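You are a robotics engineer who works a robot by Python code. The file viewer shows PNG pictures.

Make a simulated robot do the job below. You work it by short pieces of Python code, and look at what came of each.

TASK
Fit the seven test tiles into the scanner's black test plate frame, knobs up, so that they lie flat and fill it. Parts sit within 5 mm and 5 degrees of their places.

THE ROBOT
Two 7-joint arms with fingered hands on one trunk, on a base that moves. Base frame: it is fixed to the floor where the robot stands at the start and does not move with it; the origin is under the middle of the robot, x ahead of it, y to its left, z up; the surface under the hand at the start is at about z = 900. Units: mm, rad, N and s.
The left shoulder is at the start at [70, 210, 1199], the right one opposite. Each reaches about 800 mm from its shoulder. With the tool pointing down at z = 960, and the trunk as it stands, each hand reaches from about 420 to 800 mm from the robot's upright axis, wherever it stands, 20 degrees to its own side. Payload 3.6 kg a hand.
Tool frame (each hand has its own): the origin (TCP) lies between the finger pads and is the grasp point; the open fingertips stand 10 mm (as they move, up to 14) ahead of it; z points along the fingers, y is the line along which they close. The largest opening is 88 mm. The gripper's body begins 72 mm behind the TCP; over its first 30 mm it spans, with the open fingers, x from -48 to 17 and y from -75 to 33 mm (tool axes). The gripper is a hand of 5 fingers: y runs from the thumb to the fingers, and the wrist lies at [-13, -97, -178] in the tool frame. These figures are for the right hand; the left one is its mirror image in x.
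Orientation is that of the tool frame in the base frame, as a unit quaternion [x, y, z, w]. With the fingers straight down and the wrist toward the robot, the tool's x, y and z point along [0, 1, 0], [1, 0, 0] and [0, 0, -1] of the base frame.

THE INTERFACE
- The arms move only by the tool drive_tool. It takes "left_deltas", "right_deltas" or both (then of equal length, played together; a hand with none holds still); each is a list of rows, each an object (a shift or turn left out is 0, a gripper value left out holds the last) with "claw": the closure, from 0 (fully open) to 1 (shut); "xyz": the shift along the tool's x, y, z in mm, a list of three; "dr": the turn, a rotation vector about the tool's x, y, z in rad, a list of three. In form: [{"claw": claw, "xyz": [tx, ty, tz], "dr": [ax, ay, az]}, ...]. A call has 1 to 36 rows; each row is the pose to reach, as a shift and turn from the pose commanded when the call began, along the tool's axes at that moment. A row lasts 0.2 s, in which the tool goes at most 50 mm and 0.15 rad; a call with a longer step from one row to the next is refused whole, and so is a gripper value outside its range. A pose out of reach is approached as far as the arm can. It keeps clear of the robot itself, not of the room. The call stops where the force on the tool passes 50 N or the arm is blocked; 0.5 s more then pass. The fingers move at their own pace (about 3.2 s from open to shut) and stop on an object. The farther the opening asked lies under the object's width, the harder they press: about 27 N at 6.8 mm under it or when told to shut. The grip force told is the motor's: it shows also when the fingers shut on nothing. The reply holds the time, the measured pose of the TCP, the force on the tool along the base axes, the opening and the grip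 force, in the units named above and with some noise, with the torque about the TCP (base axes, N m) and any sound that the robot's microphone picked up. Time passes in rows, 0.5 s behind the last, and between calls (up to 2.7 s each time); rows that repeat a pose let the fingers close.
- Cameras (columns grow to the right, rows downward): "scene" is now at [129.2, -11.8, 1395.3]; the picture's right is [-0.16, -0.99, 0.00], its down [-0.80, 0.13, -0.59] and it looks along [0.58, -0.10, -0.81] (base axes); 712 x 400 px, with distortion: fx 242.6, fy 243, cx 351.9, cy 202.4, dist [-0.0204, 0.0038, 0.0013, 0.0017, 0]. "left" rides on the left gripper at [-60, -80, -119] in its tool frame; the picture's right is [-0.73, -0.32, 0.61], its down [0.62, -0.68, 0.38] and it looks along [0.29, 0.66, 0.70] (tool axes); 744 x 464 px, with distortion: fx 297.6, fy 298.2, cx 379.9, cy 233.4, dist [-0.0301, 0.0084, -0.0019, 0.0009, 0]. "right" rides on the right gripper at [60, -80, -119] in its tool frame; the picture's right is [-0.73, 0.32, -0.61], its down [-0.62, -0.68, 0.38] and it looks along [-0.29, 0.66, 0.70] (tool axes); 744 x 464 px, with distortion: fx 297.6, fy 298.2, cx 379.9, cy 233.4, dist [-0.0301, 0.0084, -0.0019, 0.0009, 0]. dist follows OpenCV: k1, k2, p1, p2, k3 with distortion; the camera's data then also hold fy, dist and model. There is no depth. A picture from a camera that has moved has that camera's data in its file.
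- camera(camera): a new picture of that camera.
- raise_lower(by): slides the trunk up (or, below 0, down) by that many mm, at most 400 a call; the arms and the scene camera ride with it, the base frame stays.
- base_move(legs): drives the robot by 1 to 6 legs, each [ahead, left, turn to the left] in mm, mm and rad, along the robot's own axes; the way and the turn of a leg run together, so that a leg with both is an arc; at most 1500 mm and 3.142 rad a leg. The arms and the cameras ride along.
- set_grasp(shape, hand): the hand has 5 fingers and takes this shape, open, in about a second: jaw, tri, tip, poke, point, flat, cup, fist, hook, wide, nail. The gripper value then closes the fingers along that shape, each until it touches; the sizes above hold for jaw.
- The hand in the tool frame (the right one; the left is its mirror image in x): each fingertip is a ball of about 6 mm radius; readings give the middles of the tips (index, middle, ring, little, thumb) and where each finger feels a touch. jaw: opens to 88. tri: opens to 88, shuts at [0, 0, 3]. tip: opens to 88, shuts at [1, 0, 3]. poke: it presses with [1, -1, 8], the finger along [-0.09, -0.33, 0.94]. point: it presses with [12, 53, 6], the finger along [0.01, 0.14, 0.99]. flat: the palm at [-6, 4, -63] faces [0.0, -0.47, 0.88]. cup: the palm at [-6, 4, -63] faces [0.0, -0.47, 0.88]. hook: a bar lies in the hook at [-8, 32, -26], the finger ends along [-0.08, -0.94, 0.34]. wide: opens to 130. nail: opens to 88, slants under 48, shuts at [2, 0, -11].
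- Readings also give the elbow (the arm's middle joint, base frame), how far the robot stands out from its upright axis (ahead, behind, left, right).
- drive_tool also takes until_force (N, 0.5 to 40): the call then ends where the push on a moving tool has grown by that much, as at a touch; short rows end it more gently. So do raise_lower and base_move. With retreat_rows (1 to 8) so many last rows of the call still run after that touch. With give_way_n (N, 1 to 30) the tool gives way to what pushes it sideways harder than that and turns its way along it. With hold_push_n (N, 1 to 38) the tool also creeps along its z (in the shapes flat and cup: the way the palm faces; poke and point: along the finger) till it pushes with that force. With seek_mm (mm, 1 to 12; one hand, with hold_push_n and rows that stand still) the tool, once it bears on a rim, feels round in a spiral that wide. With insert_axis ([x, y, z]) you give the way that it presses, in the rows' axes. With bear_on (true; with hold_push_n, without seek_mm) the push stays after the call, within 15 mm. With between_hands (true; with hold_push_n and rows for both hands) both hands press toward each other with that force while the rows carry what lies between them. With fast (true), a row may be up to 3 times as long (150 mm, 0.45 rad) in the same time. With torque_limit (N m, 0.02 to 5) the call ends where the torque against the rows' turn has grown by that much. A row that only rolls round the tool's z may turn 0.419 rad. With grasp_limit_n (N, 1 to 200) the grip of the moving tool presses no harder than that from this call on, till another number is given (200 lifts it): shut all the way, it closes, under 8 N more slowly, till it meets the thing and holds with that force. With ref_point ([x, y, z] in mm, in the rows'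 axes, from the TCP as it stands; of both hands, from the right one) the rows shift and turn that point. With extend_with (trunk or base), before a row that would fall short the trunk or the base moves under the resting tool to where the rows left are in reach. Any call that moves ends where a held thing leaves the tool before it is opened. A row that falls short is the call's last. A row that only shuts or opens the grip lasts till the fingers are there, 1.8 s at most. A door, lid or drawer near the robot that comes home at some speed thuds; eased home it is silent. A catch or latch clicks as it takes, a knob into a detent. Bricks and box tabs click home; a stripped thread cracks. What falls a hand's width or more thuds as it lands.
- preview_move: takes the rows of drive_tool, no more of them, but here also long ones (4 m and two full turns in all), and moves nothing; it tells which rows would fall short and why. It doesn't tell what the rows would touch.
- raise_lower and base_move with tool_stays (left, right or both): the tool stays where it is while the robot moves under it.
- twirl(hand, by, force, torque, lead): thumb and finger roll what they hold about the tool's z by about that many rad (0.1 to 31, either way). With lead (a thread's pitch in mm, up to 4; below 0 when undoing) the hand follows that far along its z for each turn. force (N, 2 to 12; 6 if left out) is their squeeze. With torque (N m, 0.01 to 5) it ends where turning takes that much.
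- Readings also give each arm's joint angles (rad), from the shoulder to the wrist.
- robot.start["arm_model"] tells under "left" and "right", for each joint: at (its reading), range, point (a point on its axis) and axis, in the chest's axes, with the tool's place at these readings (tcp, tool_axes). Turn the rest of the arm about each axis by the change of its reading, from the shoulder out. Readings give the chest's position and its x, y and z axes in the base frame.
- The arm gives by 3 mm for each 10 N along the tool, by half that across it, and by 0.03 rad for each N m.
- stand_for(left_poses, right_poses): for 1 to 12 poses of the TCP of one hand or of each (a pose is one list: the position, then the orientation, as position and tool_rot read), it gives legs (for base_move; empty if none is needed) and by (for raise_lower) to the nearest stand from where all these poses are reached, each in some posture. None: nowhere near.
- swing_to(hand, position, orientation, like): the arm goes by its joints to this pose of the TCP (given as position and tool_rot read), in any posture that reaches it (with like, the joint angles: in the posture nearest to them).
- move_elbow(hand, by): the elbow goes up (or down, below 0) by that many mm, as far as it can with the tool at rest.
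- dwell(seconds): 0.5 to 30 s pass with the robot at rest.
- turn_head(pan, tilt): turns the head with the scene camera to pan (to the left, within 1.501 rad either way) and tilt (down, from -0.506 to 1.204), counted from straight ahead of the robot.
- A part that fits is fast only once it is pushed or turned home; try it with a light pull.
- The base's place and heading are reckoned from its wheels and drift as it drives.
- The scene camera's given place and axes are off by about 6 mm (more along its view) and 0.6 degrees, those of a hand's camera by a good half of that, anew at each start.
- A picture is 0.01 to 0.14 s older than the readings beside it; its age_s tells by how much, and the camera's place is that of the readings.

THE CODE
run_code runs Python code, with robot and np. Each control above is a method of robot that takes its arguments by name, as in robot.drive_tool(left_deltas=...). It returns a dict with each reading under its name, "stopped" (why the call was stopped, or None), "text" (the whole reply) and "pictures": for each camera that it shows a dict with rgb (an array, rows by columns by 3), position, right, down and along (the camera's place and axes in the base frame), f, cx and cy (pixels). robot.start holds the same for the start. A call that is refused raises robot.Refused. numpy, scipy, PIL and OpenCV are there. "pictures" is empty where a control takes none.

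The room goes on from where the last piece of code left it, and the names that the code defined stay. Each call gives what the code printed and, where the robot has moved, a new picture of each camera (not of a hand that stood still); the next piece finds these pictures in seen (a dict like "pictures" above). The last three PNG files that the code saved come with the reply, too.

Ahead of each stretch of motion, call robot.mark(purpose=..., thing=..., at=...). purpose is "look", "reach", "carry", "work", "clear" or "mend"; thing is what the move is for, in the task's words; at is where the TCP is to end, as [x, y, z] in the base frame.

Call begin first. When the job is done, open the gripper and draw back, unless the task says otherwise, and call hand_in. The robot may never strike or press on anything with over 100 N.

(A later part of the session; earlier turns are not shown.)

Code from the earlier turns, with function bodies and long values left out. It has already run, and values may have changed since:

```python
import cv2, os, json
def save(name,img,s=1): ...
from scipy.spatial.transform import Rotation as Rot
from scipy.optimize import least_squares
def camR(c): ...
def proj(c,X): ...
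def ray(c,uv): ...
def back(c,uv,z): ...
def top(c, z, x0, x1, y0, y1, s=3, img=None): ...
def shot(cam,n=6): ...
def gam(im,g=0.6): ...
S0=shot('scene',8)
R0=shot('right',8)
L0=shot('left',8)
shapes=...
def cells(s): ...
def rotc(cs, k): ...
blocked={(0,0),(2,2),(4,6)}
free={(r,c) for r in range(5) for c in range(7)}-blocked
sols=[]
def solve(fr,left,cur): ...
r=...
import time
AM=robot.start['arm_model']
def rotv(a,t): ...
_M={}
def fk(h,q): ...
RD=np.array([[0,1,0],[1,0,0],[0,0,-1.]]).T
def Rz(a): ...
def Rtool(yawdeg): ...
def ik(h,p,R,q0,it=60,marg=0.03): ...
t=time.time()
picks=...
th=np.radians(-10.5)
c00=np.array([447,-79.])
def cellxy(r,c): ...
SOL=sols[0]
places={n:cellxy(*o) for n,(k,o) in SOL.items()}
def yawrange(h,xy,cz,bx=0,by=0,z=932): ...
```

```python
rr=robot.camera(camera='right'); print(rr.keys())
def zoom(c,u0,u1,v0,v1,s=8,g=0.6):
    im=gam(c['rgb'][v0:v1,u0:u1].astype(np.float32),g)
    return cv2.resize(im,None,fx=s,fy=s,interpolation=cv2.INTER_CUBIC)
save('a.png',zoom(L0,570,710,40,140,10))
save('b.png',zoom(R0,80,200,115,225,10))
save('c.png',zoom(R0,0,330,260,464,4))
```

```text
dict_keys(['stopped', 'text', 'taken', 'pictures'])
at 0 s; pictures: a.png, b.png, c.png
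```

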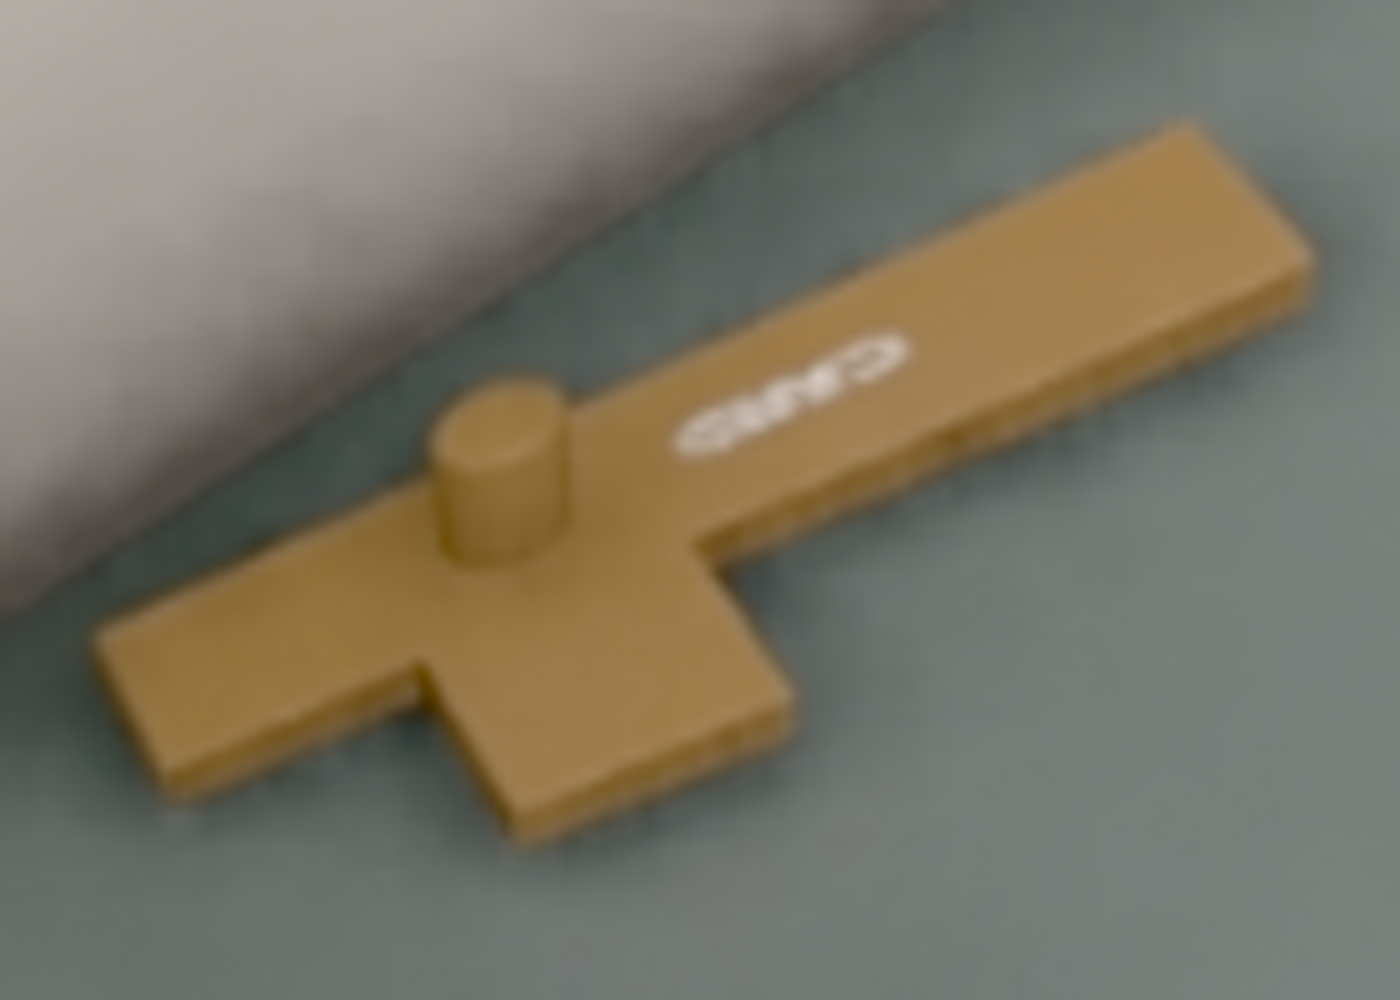

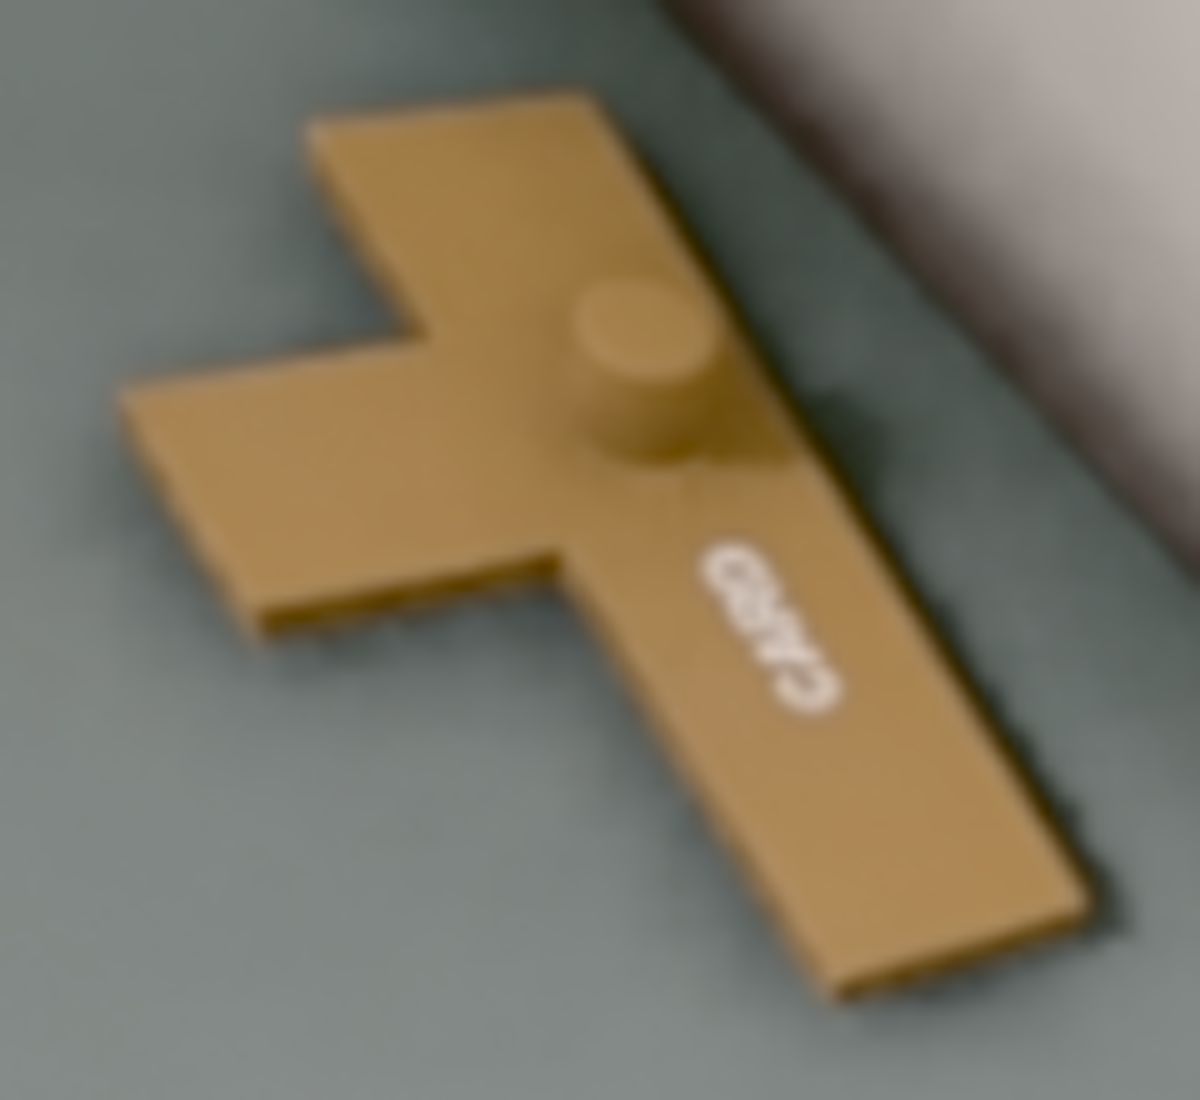

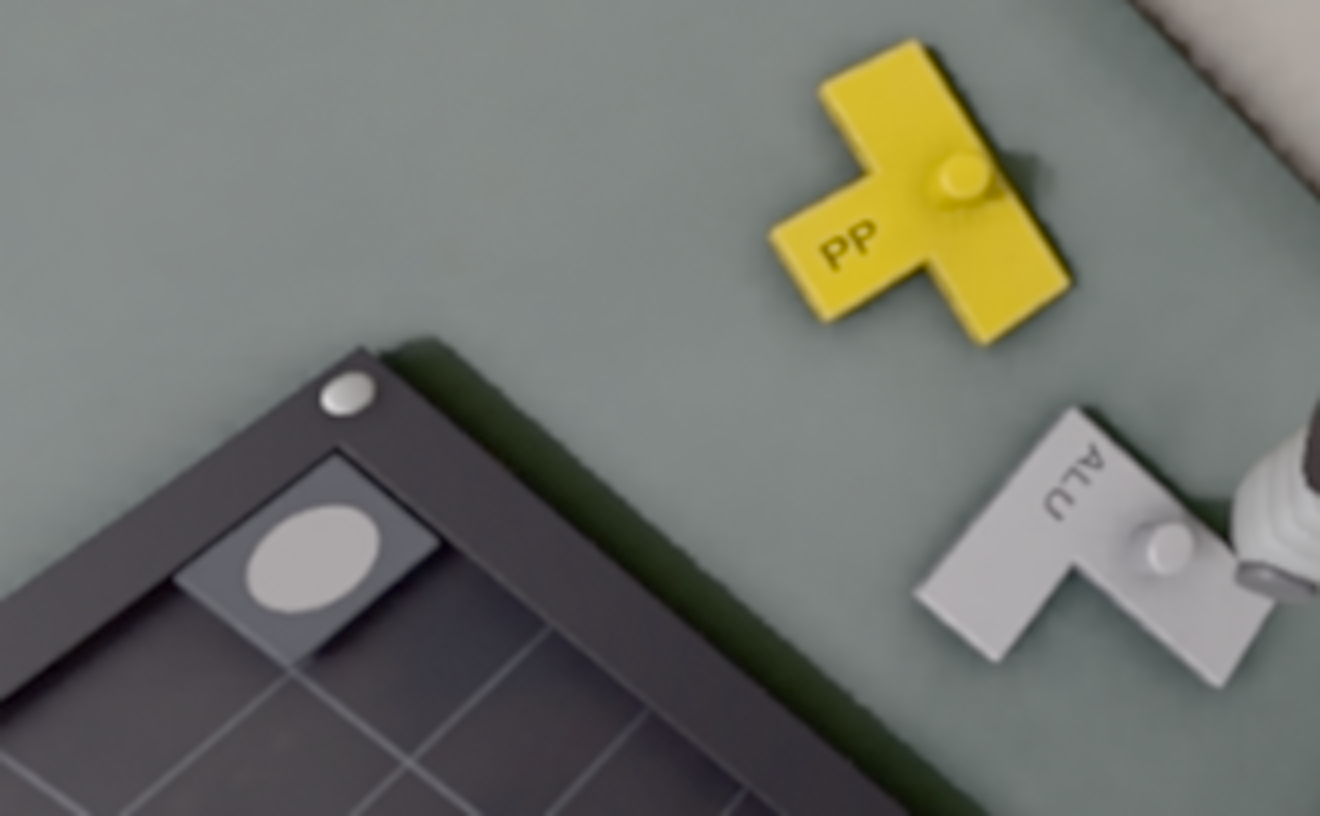

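```python
from scipy.ndimage import map_coordinates, gaussian_filter1d
def outline(n):
    cs={(-r_,-c_) for r_,c_ in cells(shapes[n])}
    E={}
    for (i,j) in cs:  # ccw
        if (i+1,j) not in cs: E[(i+.5,j-.5)]=(i+.5,j+.5)
        if (i,j+1) not in cs: E[(i+.5,j+.5)]=(i-.5,j+.5)
        if (i-1,j) not in cs: E[(i-.5,j+.5)]=(i-.5,j-.5)
        if (i,j-1) not in cs: E[(i-.5,j-.5)]=(i+.5,j-.5)
    v=[min(E)]
    while E[v[-1]]!=v[0]: v.append(E[v[-1]])
    v=np.array(v); d1=v-np.roll(v,1,0); d2=np.roll(v,-1,0)-v
    k=np.abs(d1-d2).sum(1)>0
    nin=lambda d:np.c_[-d[:,1],d[:,0]]
    return v[k],(nin(d1)+nin(d2))[k]
OL={n:outline(n) for n in shapes}
G=dict(p=28.5,g=0.5,t=6.,zt=908.,kr=6.5,kh=20.)
def poly(n,G_=None,b=0):
    G_=G_ or G; v,w=OL[n]; P_=v*G_['p']+w*(G_['g']-b); return np.c_[P_,np.zeros(len(P_))]
def T3(x,y,a,z):
    T=np.eye(4); T[:3,:3]=Rz(a); T[:3,3]=[x,y,z]; return T
def app(T,X): return np.asarray(X)@T[:3,:3].T+T[:3,3]
def sample(img,uv):
    return np.stack([map_coordinates(img[...,k],[uv[...,1],uv[...,0]],order=3,mode='nearest',prefilter=False) for k in range(3)],-1)
from scipy.ndimage import spline_filter
def coef(c):
    if '_co' not in c: c['_co']=np.stack([spline_filter(c['rgb'][...,k].astype(float),3) for k in range(3)],-1)
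    return c['_co']
def find_edges(c,A,B,w,rng=3,step=2.0,end=2.0,wt=None,thr=3,ridge=False):
    # A,B world ends; w world vector to the bright side; returns image points and their place along the edge
    L=np.linalg.norm(B-A); m=max(2,int((L-2*end)/step)); s=np.linspace(end,L-end,m)/L
    X=A+s[:,None]*(B-A); uv=proj(c,X); tg=proj(c,X+(B-A)/L*0.5)-uv; tg/=np.linalg.norm(tg,axis=1,keepdims=True)+1e-12
    nr=np.c_[-tg[:,1],tg[:,0]]; sg=np.sign(((proj(c,X+w*0.5)-uv)*nr).sum(1)); nr*=sg[:,None]
    H,W=c['rgb'].shape[:2]; ok=(uv[:,0]>3)&(uv[:,0]<W-4)&(uv[:,1]>3)&(uv[:,1]<H-4)
    d=(X-c['position']); ok&=(d@np.array(c['along']))/np.linalg.norm(d,axis=1)>0.45
    if 'mask' in c:
        ui=np.clip(uv.round().astype(int),0,[W-1,H-1]); ok&=~c['mask'][ui[:,1],ui[:,0]]
    if not ok.any(): return np.zeros((0,2)),np.zeros(0)
    uv,nr,s,tg=uv[ok],nr[ok],s[ok],tg[ok]
    o=np.arange(-rng-2,rng+2.01,0.125)
    wt=np.ones(3)/3 if wt is None else np.asarray(wt,float)
    pr=sum(sample(coef(c),uv[:,None]+o[None,:,None]*nr[:,None]+k*tg[:,None])@wt for k in (-1,0,1))/3
    gr=-gaussian_filter1d(pr,6,axis=1,order=2,truncate=6)*64 if ridge else gaussian_filter1d(pr,3,axis=1,order=1)*8
    gr=gr[:,16:-16]; o=o[16:-16]
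    k=gr.argmax(1); good=(k>0)&(k<len(o)-1)&(gr.max(1)>thr)
    i=np.arange(len(k)); kk=np.clip(k,1,len(o)-2)
    a,b,cc=gr[i,kk-1],gr[i,kk],gr[i,kk+1]; off=o[kk]+0.125*0.5*(a-cc)/(a-2*b+cc-1e-9)
    return (uv+off[:,None]*nr)[good],s[good]
WT={'brown':[.7,.3,0],'yellow':[.5,.5,0],'grey':[.33,.33,.33],'red':[1,0,0],'green':[0,1,0],'blue':[0,0,1],'white':[.33,.33,.33]}
def tile_obs(c,n,T,rng=3):
    Pl=poly(n); Pw=app(T,Pl); ob=[]
    kn=proj(c,app(T,np.array([[G['kr']*np.cos(a),G['kr']*np.sin(a),z] for z in (0,G['kh']) for a in np.linspace(0,6.28,24)])))
    hull=cv2.convexHull(kn.astype(np.float32))
    for i in range(len(Pw)):
        A,B=Pw[i],Pw[(i+1)%len(Pw)]; w=np.cross(T[:3,2],B-A); w/=np.linalg.norm(w)
        uv,s=find_edges(c,A,B,w,rng,wt=WT[n],end=2.5)
        for u,ss in zip(uv,s):
            if cv2.pointPolygonTest(hull,(float(u[0]),float(u[1])),True)<-2.5: ob.append((i,ss,u[0],u[1]))
    return np.array(ob).reshape(-1,4)
def line_res(c,A,B,s,uv):
    X=A+s[:,None]*(B-A); D=(B-A)/np.linalg.norm(B-A,axis=1,keepdims=True)
    p=proj(c,np.stack([X,X+D])); tg=p[1]-p[0]; tg/=np.linalg.norm(tg,axis=1,keepdims=True)+1e-12
    e=uv-p[0]; return e[:,0]*tg[:,1]-e[:,1]*tg[:,0]
def tile_res(c,n,T,ob,G_=None):
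    Pw=app(T,poly(n,G_)); i=ob[:,0].astype(int)
    return line_res(c,Pw[i],Pw[(i+1)%len(Pw)],ob[:,1],ob[:,2:4])
def fit_tile(c,n,x0,z,rngs=(5,3,2,1.5)):
    x=np.array(x0,float)
    for rng in rngs:
        ob=tile_obs(c,n,T3(*x,z),rng)
        if len(ob)<10: return x,ob,9
        s=least_squares(lambda x:tile_res(c,n,T3(*x,z),ob),x,loss='soft_l1',f_scale=0.3,x_scale=[1,1,.02]); x=s.x
    return x,ob,np.sqrt(np.mean(s.fun**2))
def tv(col,row): return [720-row/2.5,260-col/2.5]
ang={'brown':-23,'yellow':-23,'grey':-9,'red':-22,'green':-4,'blue':-30,'white':-4}
init={'S':{'brown':tv(508,158),'yellow':tv(970,360),'grey':tv(1228,490),'green':tv(280,475),'blue':tv(505,730),'white':tv(174,837),'red':[500,-376]},
'R':{'brown':tv(530,162),'yellow':tv(987,363),'grey':tv(1242,494)},
'L':{'brown':tv(556,162),'green':tv(326,482),'white':tv(220,840)}}
PICS={'S':S0,'R':R0,'L':L0}; S0['cam']='scene';R0['cam']='right';L0['cam']='left'
OBS=[]
for k in init:
    for n,xy in init[k].items():
        G['p']=29.3
        x,ob,e=fit_tile(PICS[k],n,xy+[np.radians(ang[n])],906,(3,2,1.5,1.5))
        print(k,n,x[:2].round(1),np.degrees(x[2]).round(1),len(ob),round(e,2)); OBS.append((k,n,ob,x))
```

```text
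S brown [658.2  56.7] -23.3 135 0.29
S yellow [ 576.9 -128.1] -22.4 107 0.38
S grey [ 523.5 -232.4] -11.0 113 0.57
S green [531.2 149.9] -3.4 108 0.24
S blue [429.5  58.6] -29.1 133 0.39
S white [384.3 192.5] -4.3 140 0.34
S red [ 497.7 -375.2] -20.8 105 0.29
R brown [655.6  48.5] -23.7 131 0.47
R yellow [ 574.8 -134.7] -23.8 116 0.72
R grey [ 521.8 -237.8] -10.3 96 0.32
L brown [654.   36.7] -23.3 129 0.53
L green [528.6 129.9] -4.3 106 0.65
L white [382.5 172.1] -4.1 65 0.57
at 0 s; pictures: none, as the robot has not moved
```

```python
G.update(p=28.3,g=0.4,zt=910,fc=0.7,fw=13.,fw2=24.,hr=10.,hf=4.,hb=10.,rd=9.,fx=450.,fy=-76.,fa=np.radians(-10.5),b_scene=0.,b_right=0.,b_left=0.)
for cm in ('scene','right','left'):
    for i in range(6): G[f'{cm}{i}']=0.
def cor(c,G_=None,key=None):
    G_=G_ or G; cm=c['cam']; d=np.array([G_[f'{cm}{i}'] for i in range(6)])
    key=key or c.get('key')
    if key and f'{key}_e0' in G_: d=d+np.array([G_[f'{key}_e{i}'] for i in range(6)])
    R=camR(c); coef(c); o=dict(c); o['position']=np.array(c['position'])+d[:3]@R
    R2=cv2.Rodrigues(d[3:])[0]@R; o['right'],o['down'],o['along']=R2
    return o
def frame_segs(G_=None):
    g=G_ or G; p=g['p']; S=[]
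    x1,x0,y1,y0=.5*p+g['fc'],-4.5*p-g['fc'],.5*p+g['fc'],-6.5*p-g['fc']
    X1,X0,Y1,Y0=x1+g['fw'],x0-g['fw2'],y1+g['fw'],y0-g['fw']; z=g['hr']
    S+=[('out',[X1,Y0,z],[X1,Y1,z],[1,0,0]),('out',[X0,Y0,z],[X0,Y1,z],[-1,0,0]),('out',[X0,Y1,z],[X1,Y1,z],[0,1,0]),('out',[X0,Y0,z],[X1,Y0,z],[0,-1,0])]
    S+=[('in',[x1,y0,z],[x1,y1,z],[1,0,0]),('in',[x0,y0,z],[x0,y1,z],[-1,0,0]),('in',[x0,y1,z],[x1,y1,z],[0,1,0]),('in',[x0,y0,z],[x1,y0,z],[0,-1,0])]
    z=g['hf']
    for i in range(4): S.append(('grid',[-(i+.5)*p,y0,z],[-(i+.5)*p,y1,z],[1,0,0]))
    for i in range(6): S.append(('grid',[x0,-(i+.5)*p,z],[x1,-(i+.5)*p,z],[0,1,0]))
    for (r_,c_) in sorted(blocked):
        for a in np.arange(16)*np.pi/8:
            u=np.array([np.cos(a),np.sin(a),0]); t=np.array([-u[1],u[0],0]); m=np.array([-r_*p,-c_*p,g['hb']])+u*g['rd']
            S.append(('disc',m-t,m+t,-u))
    return [s[0] for s in S],np.array([s[1] for s in S],float),np.array([s[2] for s in S],float),np.array([s[3] for s in S],float)
def TF(G_=None):
    g=G_ or G; return T3(g['fx'],g['fy'],g['fa'],g['zt'])
def frame_obs(c,rng=2,filled=(),T=None,kinds=('out','grid','disc')):
    K,A,B,Wd=frame_segs(); T=TF() if T is None else T; ob=[]; p=G['p']
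    cl=app(np.linalg.inv(T),c['position'])
    for i,k in enumerate(K):
        if k not in kinds: continue
        if k=='out' and (cl-A[i])@Wd[i]>0: continue
        uv,s=find_edges(c,app(T,A[i]),app(T,B[i]),T[:3,:3]@Wd[i],rng,step=3,end=0.5 if k=='disc' else 4,ridge=(k=='grid'),thr=1.5 if k in('grid','in') else 4)
        for u,ss in zip(uv,s):
            if k=='grid':
                X=A[i]+ss*(B[i]-A[i]); X2=X+(cl-X)*(G['hr']-G['hf']+0.5)/(cl[2]-X[2])
                al=X[1] if Wd[i][0] else X[0]
                if abs((al/p)%1-.5)*p<3: continue
                bad=False
                for Y in (X,X2):
                    for dx in (-3,3):
                        for dy in (-3,3):
                            ce=(int(round(-(Y[0]+dx)/p)),int(round(-(Y[1]+dy)/p)))
                            if ce not in free or ce in filled: bad=True
                if bad: continue
            ob.append((i,ss,u[0],u[1]))
    return np.array(ob).reshape(-1,4)
def frame_res(c,ob,G_=None,T=None,seg=None):
    K,A,B,Wd=seg or frame_segs(G_); T=TF(G_) if T is None else T; i=ob[:,0].astype(int)
    return line_res(c,app(T,A[i]),app(T,B[i]),ob[:,1],ob[:,2:4])
def tile_res(c,n,T,ob,G_=None):
    Pw=app(T,poly(n,G_)); i=ob[:,0].astype(int)
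    return line_res(c,Pw[i],Pw[(i+1)%len(Pw)],ob[:,1],ob[:,2:4])+(G_ or G)['b_'+c['cam']]
def TT(st,G_=None):
    g=G_ or G; return T3(g[st+'x'],g[st+'y'],g[st+'a'],g['zt']+g['t']+(g['hf'] if st.endswith('@') else 0))
TO={}; FO={}
for k,n,ob,x in OBS:
    TO[(k,n)]=ob
    if k=='S': G[n+'x'],G[n+'y'],G[n+'a']=x
PRI={}
for cm,(a,b) in {'scene':(5,.008),'right':(2.5,.005),'left':(2.5,.005)}.items():
    for i in range(6): PRI[f'{cm}{i}']=(0,a if i<3 else b)
    PRI['b_'+cm]=(0,.3)
PRI.update(hr=(10,2),hf=(4,2),hb=(10,2),fw2=(24,3),fw=(13,3),fc=(.7,.3),g=(.5,.5))
def bundle(keys,sig=0.6,show=True):
    keys=list(keys); x0=np.array([G[k] for k in keys])
    def f(x):
        g=dict(G); g.update(zip(keys,x)); cs={k:cor(PICS[k],g,k) for k in {a for a,b in TO}|set(FO)}; out=[]; seg=frame_segs(g)
        for (k,st),ob in TO.items():
            if len(ob): out.append(tile_res(cs[k],st.rstrip('@'),TT(st,g),ob,g))
        for k,ob in FO.items():
            if len(ob): out.append(frame_res(cs[k],ob,g,seg=seg))
        e=np.concatenate(out); e=np.sign(e)*0.35*np.sqrt(np.log1p((e/0.35)**2))/sig
        return np.r_[e,[(g[k]-PRI[k][0])/PRI[k][1] for k in keys if k in PRI]]
    s=least_squares(f,x0,x_scale='jac',max_nfev=40); G.update(zip(keys,s.x))
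    sd=np.sqrt(np.abs(np.diag(np.linalg.pinv(s.jac.T@s.jac))))
    if show: print('rms',round(np.sqrt(np.mean(s.fun**2))*sig,3),' '.join(f'{k}={v:.3f}({e:.3f})' for k,v,e in zip(keys,s.x,sd) if '_e' not in k))
CK=[f'{cm}{i}' for cm in ('scene','right','left') for i in range(6)]+['b_scene','b_right','b_left']
TK=[n+a for n in shapes for a in 'xya']
bundle(['zt'],show=False); bundle(['zt']+TK,show=False)
for it in range(2):
    bundle(CK+TK+['p','g','zt'])
    for (k,n) in TO: TO[(k,n)]=tile_obs(cor(PICS[k]),n,TT(n),1.5)
d=back(cor(S0),[[205+754.5/5-.5,135+382/5-.5],[205+877/5-.5,135+488/5-.5],[205+1151/5-.5,135+610/5-.5]],G['zt']+10); print(d)
G['fx'],G['fy']=d[0,:2]; v=d[2]-d[0]; G['fa']=np.arctan2(v[1],v[0])-np.arctan2(-6,-4); print(np.degrees(G['fa']),np.linalg.norm(v)/np.hypot(4,6))
FK=['fx','fy','fa','fw','hr','hf','hb','rd']
for it in range(2):
    for k in 'SR': FO[k]=frame_obs(cor(PICS[k]),2)
    bundle(CK+TK+FK+['p','g','zt'])
def overlay(c,box=None,s=3,tiles=(),frame=True,pts=(),g=0.6,T=None):
    H,W=c['rgb'].shape[:2]; u0,u1,v0,v1=box or (0,W,0,H)
    u0,v0=max(0,int(u0)),max(0,int(v0)); u1,v1=min(W,int(u1)),min(H,int(v1))
    im=np.ascontiguousarray(np.clip(zoom(c,u0,u1,v0,v1,s,g),0,255).astype(np.uint8))
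    def px(X): return np.clip(((proj(c,X)-[u0,v0]+.5)*s-.5)*16,-1e6,1e6).round().astype(np.int32)
    def pl(X,col):
        X=np.asarray(X); d=X-c['position']; ok=(d@np.array(c['along']))/np.linalg.norm(d,axis=1)>0.4
        if ok.sum()>1: cv2.polylines(im,[px(X[ok])],False,col,1,cv2.LINE_AA,4)
    for n,Tt in tiles:
        Pw=app(Tt,poly(n))
        for i in range(len(Pw)): pl(np.linspace(Pw[i-1],Pw[i],8),(255,0,255))
        for z in (0,G['kh']): pl(app(Tt,[[G['kr']*np.cos(a),G['kr']*np.sin(a),z] for a in np.linspace(0,6.284,30)]),(0,255,255))
    if frame:
        K,A,B,Wd=frame_segs(); T=TF() if T is None else T
        for k,a,b in zip(K,A,B): pl(app(T,np.linspace(a,b,12)),(0,255,0) if k!='grid' else (255,128,0))
    for X in pts: cv2.circle(im,tuple(int(a) for a in px(np.array([X]))[0]),40,(255,0,0),1,cv2.LINE_AA,4)
    return im
al=[(n,TT(n)) for n in shapes]
save('a.png',overlay(cor(S0),(205,495,135,295),5,al)); save('b.png',overlay(cor(R0),(0,400,110,464),3,al)); save('c.png',overlay(cor(L0),(560,744,40,270),5,al))
```

```text
rms 0.193 scene0=0.839(2.739) scene1=-4.372(2.705) scene2=7.186(2.587) scene3=0.005(0.003) scene4=-0.012(0.003) scene5=0.000(0.003) right0=0.840(2.089) right1=1.887(1.994) right2=-0.982(1.983) right3=0.001(0.003) right4=0.005(0.004) right5=0.004(0.003) left0=-1.612(2.106) left1=1.277(2.098) left2=0.206(1.891) left3=0.001(0.003) left4=0.002(0.004) left5=-0.004(0.003) b_scene=0.068(0.053) b_right=0.164(0.129) b_left=-0.068(0.125) brownx=647.455(3.209) browny=45.266(2.028) browna=-0.406(0.004) yellowx=569.206(2.698) yellowy=-134.529(2.670) yellowa=-0.408(0.005) greyx=517.955(2.479) greyy=-234.732(3.388) greya=-0.180(0.005) redx=491.402(2.595) redy=-375.418(4.534) reda=-0.376(0.009) greenx=523.777(2.354) greeny=136.165(1.969) greena=-0.079(0.004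) bluex=426.421(1.951) bluey=48.951(1.869) bluea=-0.507(0.007) whitex=383.427(1.926) whitey=178.552(2.072) whitea=-0.079(0.004) p=27.647(0.261) g=0.338(0.132) zt=907.737(3.871)
rms 0.186 scene0=1.357(2.695) scene1=-4.705(2.665) scene2=6.884(2.579) scene3=0.004(0.003) scene4=-0.012(0.003) scene5=0.000(0.003) right0=1.218(2.083) right1=1.388(1.979) right2=-1.394(1.968) right3=0.001(0.003) right4=0.003(0.004) right5=0.005(0.003) left0=-1.036(2.092) left1=1.708(2.089) left2=0.642(1.874) left3=-0.001(0.003) left4=0.002(0.003) left5=-0.002(0.003) b_scene=0.078(0.049) b_right=0.183(0.118) b_left=-0.066(0.118) brownx=648.212(3.134) browny=44.615(1.956) browna=-0.406(0.004) yellowx=569.946(2.651) yellowy=-135.444(2.577) yellowa=-0.408(0.005) greyx=518.529(2.452) greyy=-235.770(3.251) greya=-0.180(0.005) redx=491.895(2.576) redy=-376.636(4.368) reda=-0.378(0.010) greenx=524.288(2.309) greeny=135.644(1.902) greena=-0.079(0.004) bluex=426.882(1.938) bluey=48.304(1.800) bluea=-0.507(0.007) whitex=383.972(1.911) whitey=178.002(2.011) whitea=-0.079(0.004) p=27.647(0.246) g=0.338(0.116) zt=907.688(3.722)
[[ 447.12118149  -81.74338307  917.68828429]
 [ 382.67424814 -125.26075074  917.68828429]
 [ 307.55575074 -224.65215137  917.68828429]]
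-10.631816782053466 27.700814177381783
rms 0.181 scene0=0.602(2.332) scene1=-2.893(2.426) scene2=7.316(2.549) scene3=0.001(0.002) scene4=-0.013(0.002) scene5=-0.000(0.003) right0=1.331(2.066) right1=1.035(1.926) right2=-1.185(1.964) right3=0.001(0.003) right4=0.003(0.004) right5=0.004(0.003) left0=-0.941(2.078) left1=1.499(2.079) left2=0.249(1.862) left3=-0.002(0.003) left4=0.003(0.003) left5=-0.001(0.003) b_scene=0.084(0.048) b_right=0.192(0.117) b_left=-0.036(0.117) brownx=648.720(3.093) browny=44.516(1.950) browna=-0.406(0.004) yellowx=570.389(2.627) yellowy=-135.381(2.570) yellowa=-0.408(0.005) greyx=518.932(2.427) greyy=-235.597(3.240) greya=-0.181(0.004) redx=491.923(2.550) redy=-376.358(4.332) reda=-0.381(0.010) greenx=524.605(2.285) greeny=135.521(1.896) greena=-0.079(0.004) bluex=427.049(1.922) bluey=48.361(1.795) bluea=-0.508(0.007) whitex=384.258(1.896) whitey=177.770(2.005) whitea=-0.078(0.004) fx=446.166(2.047) fy=-80.904(2.202) fa=-0.190(0.003) fw=13.434(0.210) hr=11.379(0.646) hf=4.968(0.614) hb=12.402(0.675) rd=8.824(0.130) p=27.641(0.243) g=0.361(0.115) zt=908.071(3.693)
rms 0.18 scene0=0.426(2.314) scene1=-2.727(2.420) scene2=7.289(2.548) scene3=0.000(0.002) scene4=-0.013(0.002) scene5=-0.001(0.003) right0=1.313(2.060) right1=1.069(1.915) right2=-1.172(1.963) right3=0.001(0.003) right4=0.002(0.003) right5=0.004(0.003) left0=-0.962(2.072) left1=1.421(2.074) left2=0.236(1.858) left3=-0.002(0.003) left4=0.004(0.003) left5=-0.001(0.003) b_scene=0.087(0.048) b_right=0.197(0.117) b_left=-0.028(0.117) brownx=648.893(3.049) browny=44.503(1.946) browna=-0.406(0.004) yellowx=570.573(2.585) yellowy=-135.379(2.556) yellowa=-0.408(0.005) greyx=519.136(2.390) greyy=-235.566(3.221) greya=-0.181(0.004) redx=491.980(2.513) redy=-376.380(4.303) reda=-0.381(0.010) greenx=524.751(2.252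) greeny=135.513(1.895) greena=-0.079(0.004) bluex=427.163(1.897) bluey=48.381(1.790) bluea=-0.508(0.007) whitex=384.422(1.879) whitey=177.755(2.005) whitea=-0.078(0.004) fx=446.172(2.011) fy=-80.883(2.188) fa=-0.191(0.003) fw=13.373(0.195) hr=11.674(0.547) hf=5.230(0.531) hb=12.580(0.610) rd=8.936(0.101) p=27.632(0.240) g=0.361(0.115) zt=908.200(3.683)
at 0 s; pictures: a.png, b.png, c.png
```

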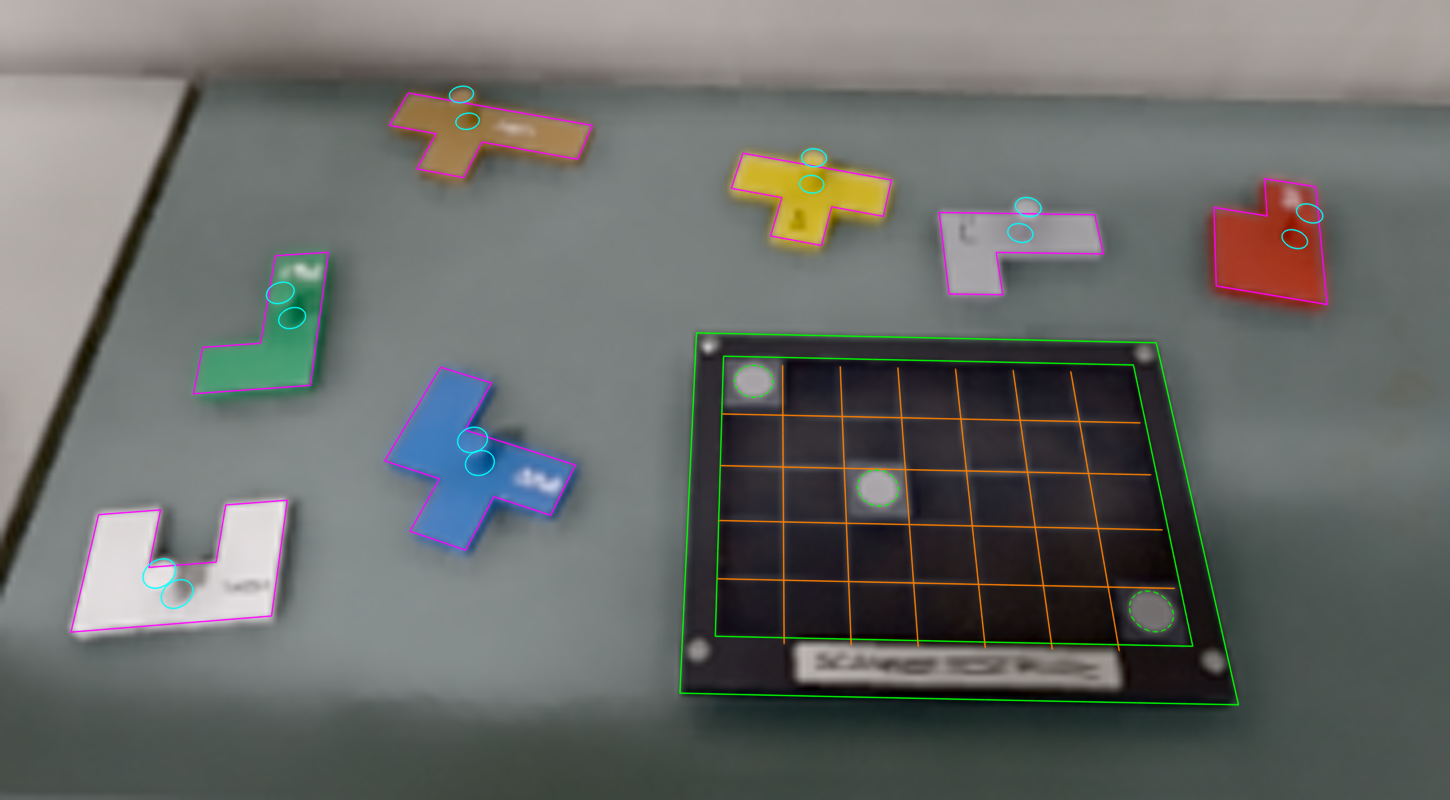

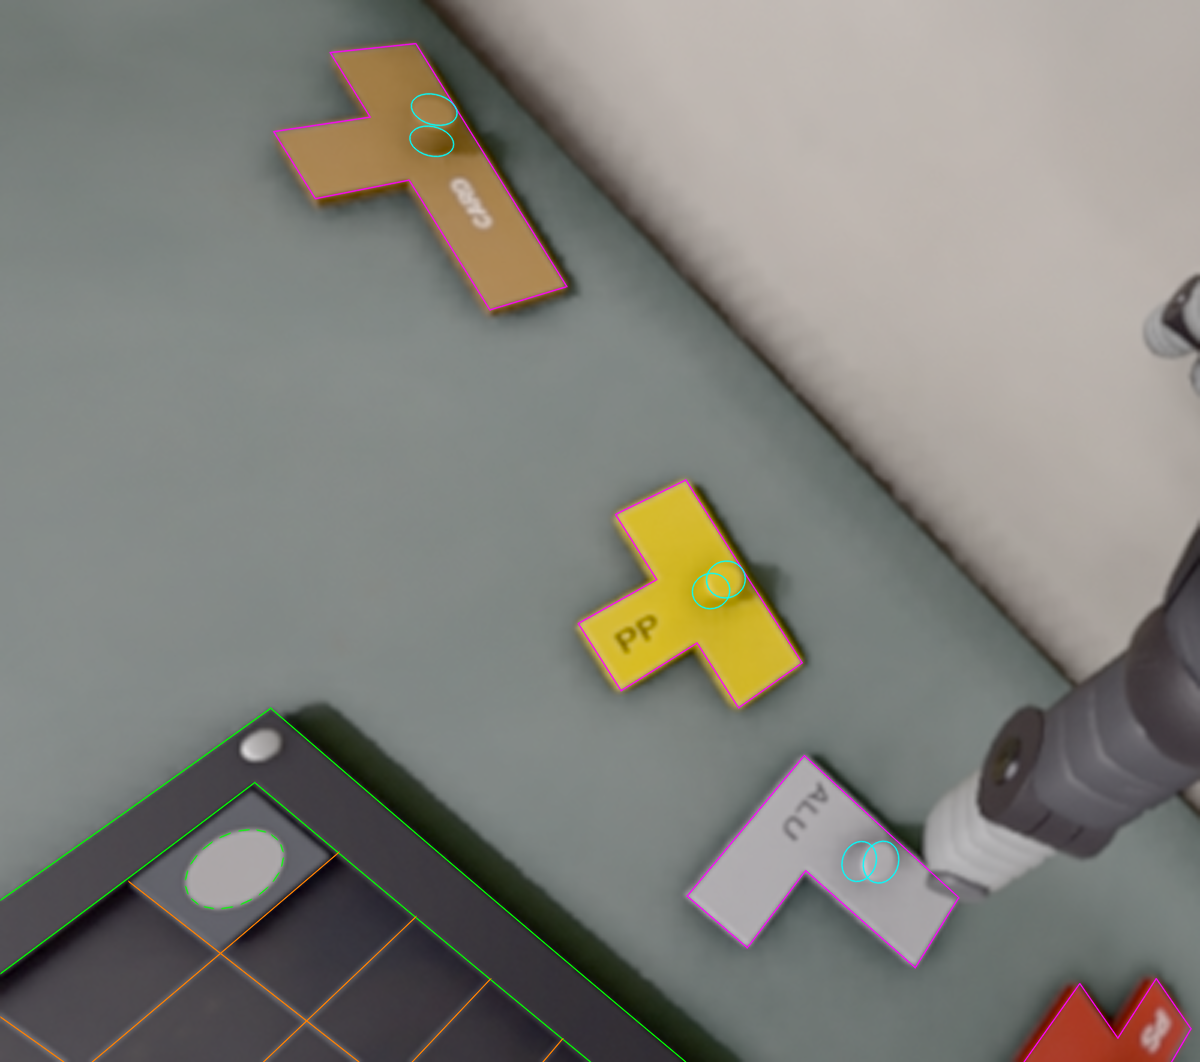

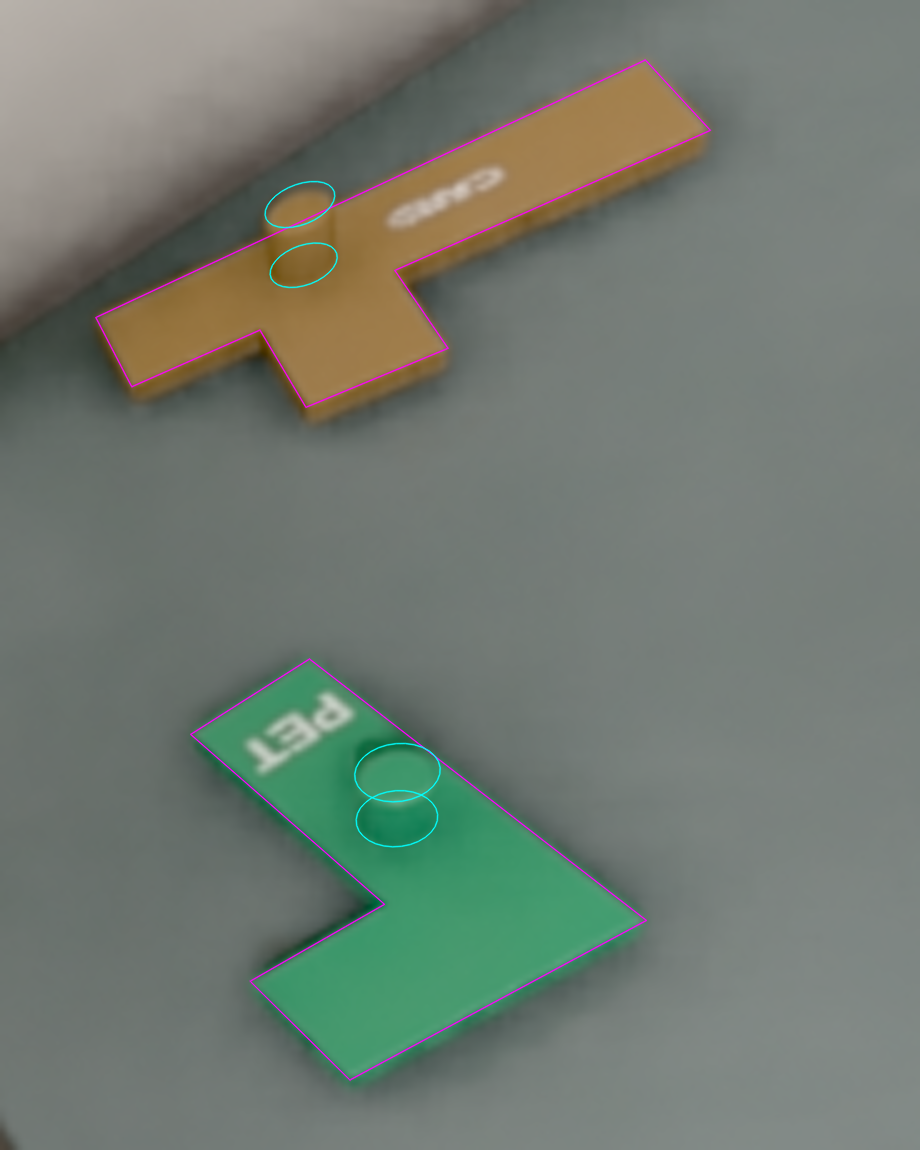

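```python
G['kh']=18.
def Rq(q): return Rot.from_quat(q).as_matrix()
CMD={h:[np.array(robot.start[h+'_position']),Rq(robot.start[h+'_tool_rot'])] for h in ('left','right')}
def rows_for(h,poses,claws=None):
    p0,R0_=CMD[h]; rows=[]
    for i,(p,R) in enumerate(poses):
        row={'xyz':[float(a) for a in R0_.T@(np.array(p)-p0)],'dr':[float(a) for a in Rot.from_matrix(R0_.T@R).as_rotvec()]}
        if claws is not None and claws[i] is not None: row['claw']=float(claws[i])
        rows.append(row)
    return rows
def goal(n):
    k,o=SOL[n]; X=app(TF(),[-o[0]*G['p'],-o[1]*G['p'],0]); return X[0],X[1],G['fa']+k*np.pi/2
wrap=lambda a:(a+180)%360-180
for n in shapes: print(n,np.round(goal(n)[:2],1),round(wrap(np.degrees(goal(n)[2]-G[n+'a'])),1))
def prev(h,n,y0,y1,up=0,bx=0,by=0):
    o=np.array([bx,by,up]); a=np.array([G[n+'x'],G[n+'y'],920])-o; b=np.array([*goal(n)[:2],925])-o; U=np.array([0,0,50])
    p0=CMD[h][0]
    W=[(p0+(a+U-p0)*t,Rtool(y0*t)) for t in (.33,.66,1)]+[(a,Rtool(y0)),(a+U,Rtool(y0))]+[(a+U+(b-a)*t,Rtool(y0+(y1-y0)*t)) for t in np.linspace(0,1,7)[1:]]+[(b,Rtool(y1))]
    return robot.preview_move(**{h+'_deltas':rows_for(h,W)})
t=time.time(); rr=prev('right','green',0,173,100); print(rr,time.time()-t)
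rr=prev('right','yellow',60,-17,100); print(rr['text'])
rr=prev('left','brown',40,-128,100); print(rr['text'])
```

```text
brown [ 327.2 -114.2] -167.7
yellow [ 403.3 -157. ] -77.6
grey [391.9 -70.4] 89.4
red [ 343.8 -173.7] 100.9
green [ 413.8 -102.8] 173.6
blue [ 365.7 -206. ] -161.9
white [ 419.9 -216.5] 173.5
{'stopped': None, 'text': 'every row is in reach\nright fingertips at the last pose, as now bent (base frame): [[365.0, -101.0, 823.0], [365.0, -87.0, 822.0], [367.0, -73.0, 825.0], [370.0, -61.0, 841.0], [464.0, -108.0, 825.0]]', 'every row is in reach': '', 'right fingertips at the last pose, as now bent (base frame)': [[365.0, -101.0, 823.0], [365.0, -87.0, 822.0], [367.0, -73.0, 825.0], [370.0, -61.0, 841.0], [464.0, -108.0, 825.0]], 'pictures': {}} 0.17041492462158203
every row is in reach
right fingertips at the last pose, as now bent (base frame): [[452.0, -166.0, 824.0], [449.0, -180.0, 823.0], [445.0, -193.0, 826.0], [439.0, -205.0, 842.0], [356.0, -142.0, 824.0]]
every row is in reach
left fingertips at the last pose, as now bent (base frame): [[291.0, -150.0, 823.0], [302.0, -160.0, 822.0], [313.0, -168.0, 825.0], [324.0, -175.0, 841.0], [356.0, -75.0, 824.0]]
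at 0 s; pictures: scene
```

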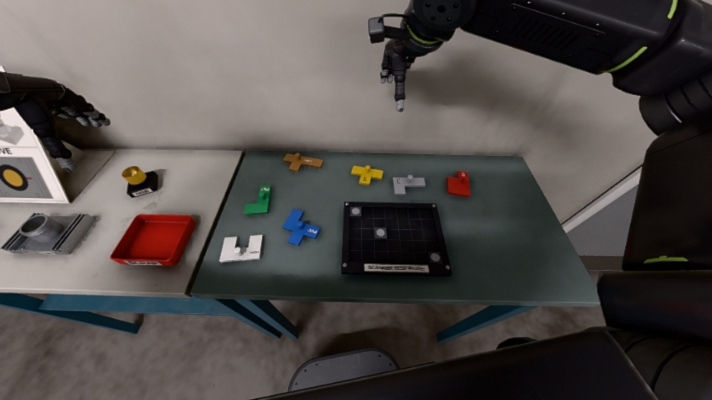

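```python
def turn(n): return wrap(np.degrees(goal(n)[2]-G[n+'a']))
t=time.time()
opts=[('right','green',0),('left','green',-360),('right','blue',0),('right','blue',360),('left','blue',0),('right','white',0),('right','white',-360),('left','white',-360),('left','white',0),('left','brown',0),('right','brown',360)]
for up in (0,100):
    print('up',up)
    for h,n,ex in opts:
        d=turn(n)+ex; ok=[]
        lo,hi=(-70,230) if h=='right' else (-230,110)
        for y0 in range(-225,230,15):
            if lo<=y0<=hi and lo<=y0+d<=hi:
                if prev(h,n,y0,y0+d,up)['text'].startswith('every'): ok.append(y0)
        print(h,n,round(d),ok)
print(time.time()-t)
```

```text
up 0
right green 174 [-30, -15, 0]
left green -186 [15, 30, 45, 60, 75, 90]
right blue -162 []
right blue 198 [-60, -45, -30]
left blue -162 [30, 45, 60, 75, 90, 105]
right white 174 [0]
right white -186 [120, 135, 150, 165]
left white -186 []
left white 174 []
left brown -168 [0, 15, 30, 45, 60]
right brown 192 [-45, -30, -15]
up 100
right green 174 [-30, -15, 0]
left green -186 [15, 30, 45, 60, 75, 90, 105]
right blue -162 [105, 135, 150, 165]
right blue 198 [-60, -45, -30]
left blue -162 [15, 30, 45, 60, 75]
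right white 174 [0]
right white -186 [120, 135, 150]
left white -186 [60]
left white 174 []
left brown -168 [0, 15, 30, 45]
right brown 192 [-15]
190.53527665138245
at 0 s; pictures: scene
```

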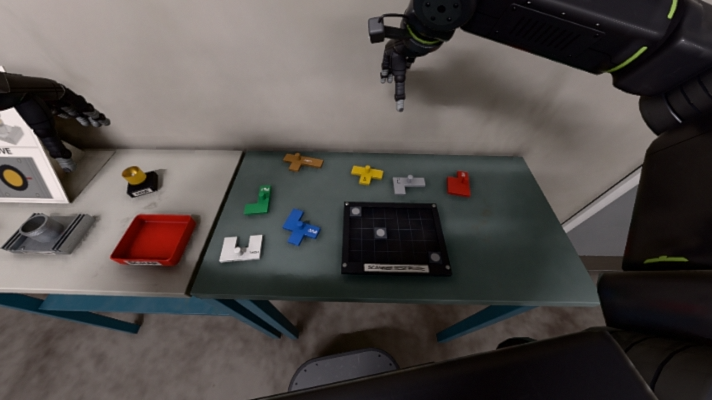

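```python
def nullscan(h,p,R):
    m=_M[h]; q=None
    for q0 in ([1.2,0.8,-1.6,1.8,0.5,-1,1.5],[1.5,1.2,-1.6,1.8,-1,-1,1.5],[1,0.2,-0.5,1.5,1,-1,0.5],[1.2,0.8,-1.6,1.8,1.5,-1,0.]):
        q,ok=ik(h,p,R,q0,150,0.0)
        if ok: break
    if not ok: return []
    out=[q]
    for sg in (1,-1):
        qq=q.copy(); nv0=None
        for i in range(40):
            pp,RR,pts,axs=fk(h,qq); J=np.r_[np.cross(axs,pp-pts).T/300,axs.T]; nv=np.linalg.svd(J)[2][-1]
            nv=nv*sg if nv0 is None else nv*np.sign(nv@nv0); nv0=nv
            q2=qq+0.08*nv
            if (q2<m['rg'][:,0]).any() or (q2>m['rg'][:,1]).any(): break
            q2,ok=ik(h,p,R,q2,20,0.0)
            if not ok: break
            qq=q2; out.append(qq)
    return out
plan=[('left','green',60,-126),('right','yellow',55,-23),('right','grey',-10,80),('right','white',135,-51),('right','white',145,-41),('right','white',5,178),('left','blue',60,-102),('left','brown',40,-128),('right','red',-20,81)]
for up in (0,60,120):
    print('up',up)
    for h,n,y0,y1 in plan:
        s=''
        for xy,y in (((G[n+'x'],G[n+'y']),y0),(goal(n)[:2],y1)):
            o=nullscan(h,np.array([xy[0]-5,xy[1],930-1199-up]),Rtool(y))
            if not o: s+=' none'; continue
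            o=np.array(o); mg=np.minimum(o-_M[h]['rg'][:,0],_M[h]['rg'][:,1]-o); b=mg.min(1).argmax()
            el=np.array([fk(h,q)[2][3]+[0,0,1199+up] for q in o])
            s+=f' | yaw {y} marg {mg[b].min():.2f} j{mg[b].argmin()+1} elbow {el[b].round()} lowest {el[el[:,2].argmin()].round()}'
        print(h,n,s)
```

```text
up 0
left green  | yaw 60 marg 0.13 j6 elbow [ 355.  252. 1300.] lowest [ 358.  275. 1276.] | yaw -126 marg 0.53 j5 elbow [ 375.  224. 1209.] lowest [ 346.  228. 1070.]
right yellow  | yaw 55 marg 0.73 j6 elbow [ 305. -406. 1182.] lowest [ 272. -340. 1008.] | yaw -23 marg 0.10 j4 elbow [ 323. -347. 1304.] lowest [ 319. -372. 1273.]
right grey  | yaw -10 marg 0.38 j6 elbow [ 262. -448. 1230.] lowest [ 223. -448. 1079.] | yaw 80 marg 0.34 j4 elbow [ 289. -424. 1213.] lowest [ 222. -387.  999.]
right white  | yaw 135 marg 0.31 j6 elbow [ 368. -156. 1159.] lowest [ 348. -152. 1086.] | yaw -51 marg 0.05 j3 elbow [ 314. -358. 1311.] lowest [ 313. -367. 1301.]
right white  | yaw 145 marg 0.24 j2 elbow [ 364. -133. 1177.] lowest [ 355. -138. 1116.] | yaw -41 marg 0.05 j3 elbow [ 304. -379. 1303.] lowest [ 300. -395. 1283.]
right white  | yaw 5 marg 0.09 j6 elbow [ 348.  -94. 1245.] lowest [ 355. -103. 1223.] | yaw 178 marg 0.04 j6 elbow [ 329. -348. 1287.] lowest [ 327. -355. 1280.]
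left blue  | yaw 60 marg 0.16 j3 elbow [ 337.  151. 1337.] lowest [ 356.  187. 1305.] | yaw -102 marg 0.39 j2 elbow [ 362.  177. 1117.] lowest [ 300.  145. 1008.]
left brown  | yaw 40 marg 0.25 j6 elbow [ 371.  175. 1234.] lowest [ 374.  205. 1179.] | yaw -128 marg 0.58 j6 elbow [ 373.  237. 1183.] lowest [ 328.  231. 1038.]
right red  | yaw -20 marg 0.43 j6 elbow [ 159. -505. 1204.] lowest [ 130. -468. 1041.] | yaw 81 marg 0.19 j4 elbow [ 177. -499. 1202.] lowest [ 125. -453. 1018.]
up 60
left green  | yaw 60 marg 0.12 j3 elbow [ 368.  243. 1315.] lowest [ 368.  273. 1284.] | yaw -126 marg 0.52 j2 elbow [ 372.  218. 1219.] lowest [ 325.  219. 1092.]
right yellow  | yaw 55 marg 0.80 j6 elbow [ 307. -397. 1205.] lowest [ 250. -298. 1027.] | yaw -23 marg 0.08 j3 elbow [ 343. -339. 1310.] lowest [ 337. -357. 1291.]
right grey  | yaw -10 marg 0.41 j6 elbow [ 270. -442. 1248.] lowest [ 188. -405. 1052.] | yaw 80 marg 0.43 j4 elbow [ 299. -414. 1243.] lowest [ 184. -363. 1018.]
right white  | yaw 135 marg 0.29 j2 elbow [ 356. -149. 1173.] lowest [ 323. -142. 1103.] | yaw -51 marg 0.05 j6 elbow [ 334. -353. 1318.] lowest [ 331. -362. 1309.]
right white  | yaw 145 marg 0.22 j2 elbow [ 354. -127. 1185.] lowest [ 335. -128. 1132.] | yaw -41 marg 0.05 j6 elbow [ 323. -376. 1308.] lowest [ 319. -384. 1299.]
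right white  | yaw 5 marg 0.08 j2 elbow [ 350.  -89. 1253.] lowest [ 353. -100. 1231.] | yaw 178 marg 0.09 j3 elbow [ 341. -345. 1301.] lowest [ 334. -362. 1281.]
left blue  | yaw 60 marg 0.10 j7 elbow [ 360.  154. 1336.] lowest [ 369.  181. 1311.] | yaw -102 marg 0.38 j2 elbow [ 347.  174. 1135.] lowest [ 257.  133. 1029.]
left brown  | yaw 40 marg 0.27 j6 elbow [ 372.  168. 1244.] lowest [ 364.  196. 1177.] | yaw -128 marg 0.57 j2 elbow [ 366.  234. 1191.] lowest [ 336.  242. 1112.]
right red  | yaw -20 marg 0.51 j6 elbow [ 174. -499. 1240.] lowest [ 117. -391. 1014.] | yaw 81 marg 0.28 j4 elbow [ 204. -487. 1255.] lowest [  97. -426. 1040.]
up 120
left green  | yaw 60 marg 0.14 j3 elbow [ 374.  240. 1320.] lowest [ 368.  267. 1290.] | yaw -126 marg 0.49 j2 elbow [ 360.  210. 1225.] lowest [ 299.  201. 1117.]
right yellow  | yaw 55 marg 0.86 j6 elbow [ 305. -382. 1225.] lowest [ 232. -246. 1062.] | yaw -23 marg 0.07 j6 elbow [ 349. -334. 1313.] lowest [ 335. -359. 1288.]
right grey  | yaw -10 marg 0.47 j6 elbow [ 279. -430. 1272.] lowest [ 138. -220. 1019.] | yaw 80 marg 0.56 j4 elbow [ 290. -410. 1244.] lowest [ 144. -325. 1044.]
right white  | yaw 135 marg 0.25 j2 elbow [ 333. -136. 1182.] lowest [ 297. -126. 1133.] | yaw -51 marg 0.05 j6 elbow [ 344. -347. 1324.] lowest [ 339. -355. 1316.]
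right white  | yaw 145 marg 0.17 j2 elbow [ 330. -112. 1193.] lowest [ 310. -110. 1158.] | yaw -41 marg 0.06 j3 elbow [ 335. -364. 1320.] lowest [ 325. -379. 1304.]
right white  | yaw 5 marg 0.08 j2 elbow [ 343.  -89. 1255.] lowest [ 341. -105. 1225.] | yaw 178 marg 0.14 j3 elbow [ 348. -337. 1312.] lowest [ 334. -361. 1282.]
left blue  | yaw 60 marg 0.08 j7 elbow [ 371.  161. 1330.] lowest [ 373.  178. 1314.] | yaw -102 marg 0.36 j2 elbow [ 320.  166. 1149.] lowest [ 308.  165. 1133.]
left brown  | yaw 40 marg 0.30 j2 elbow [ 361.  154. 1246.] lowest [ 296.  110. 1138.] | yaw -128 marg 0.56 j6 elbow [ 350.  229. 1199.] lowest [ 288.  228. 1106.]
right red  | yaw -20 marg 0.59 j6 elbow [ 190. -490. 1272.] lowest [ 124. -274. 1023.] | yaw 81 marg 0.41 j4 elbow [ 213. -478. 1274.] lowest [  85. -421. 1095.]
at 0 s; pictures: none, as the robot has not moved
```

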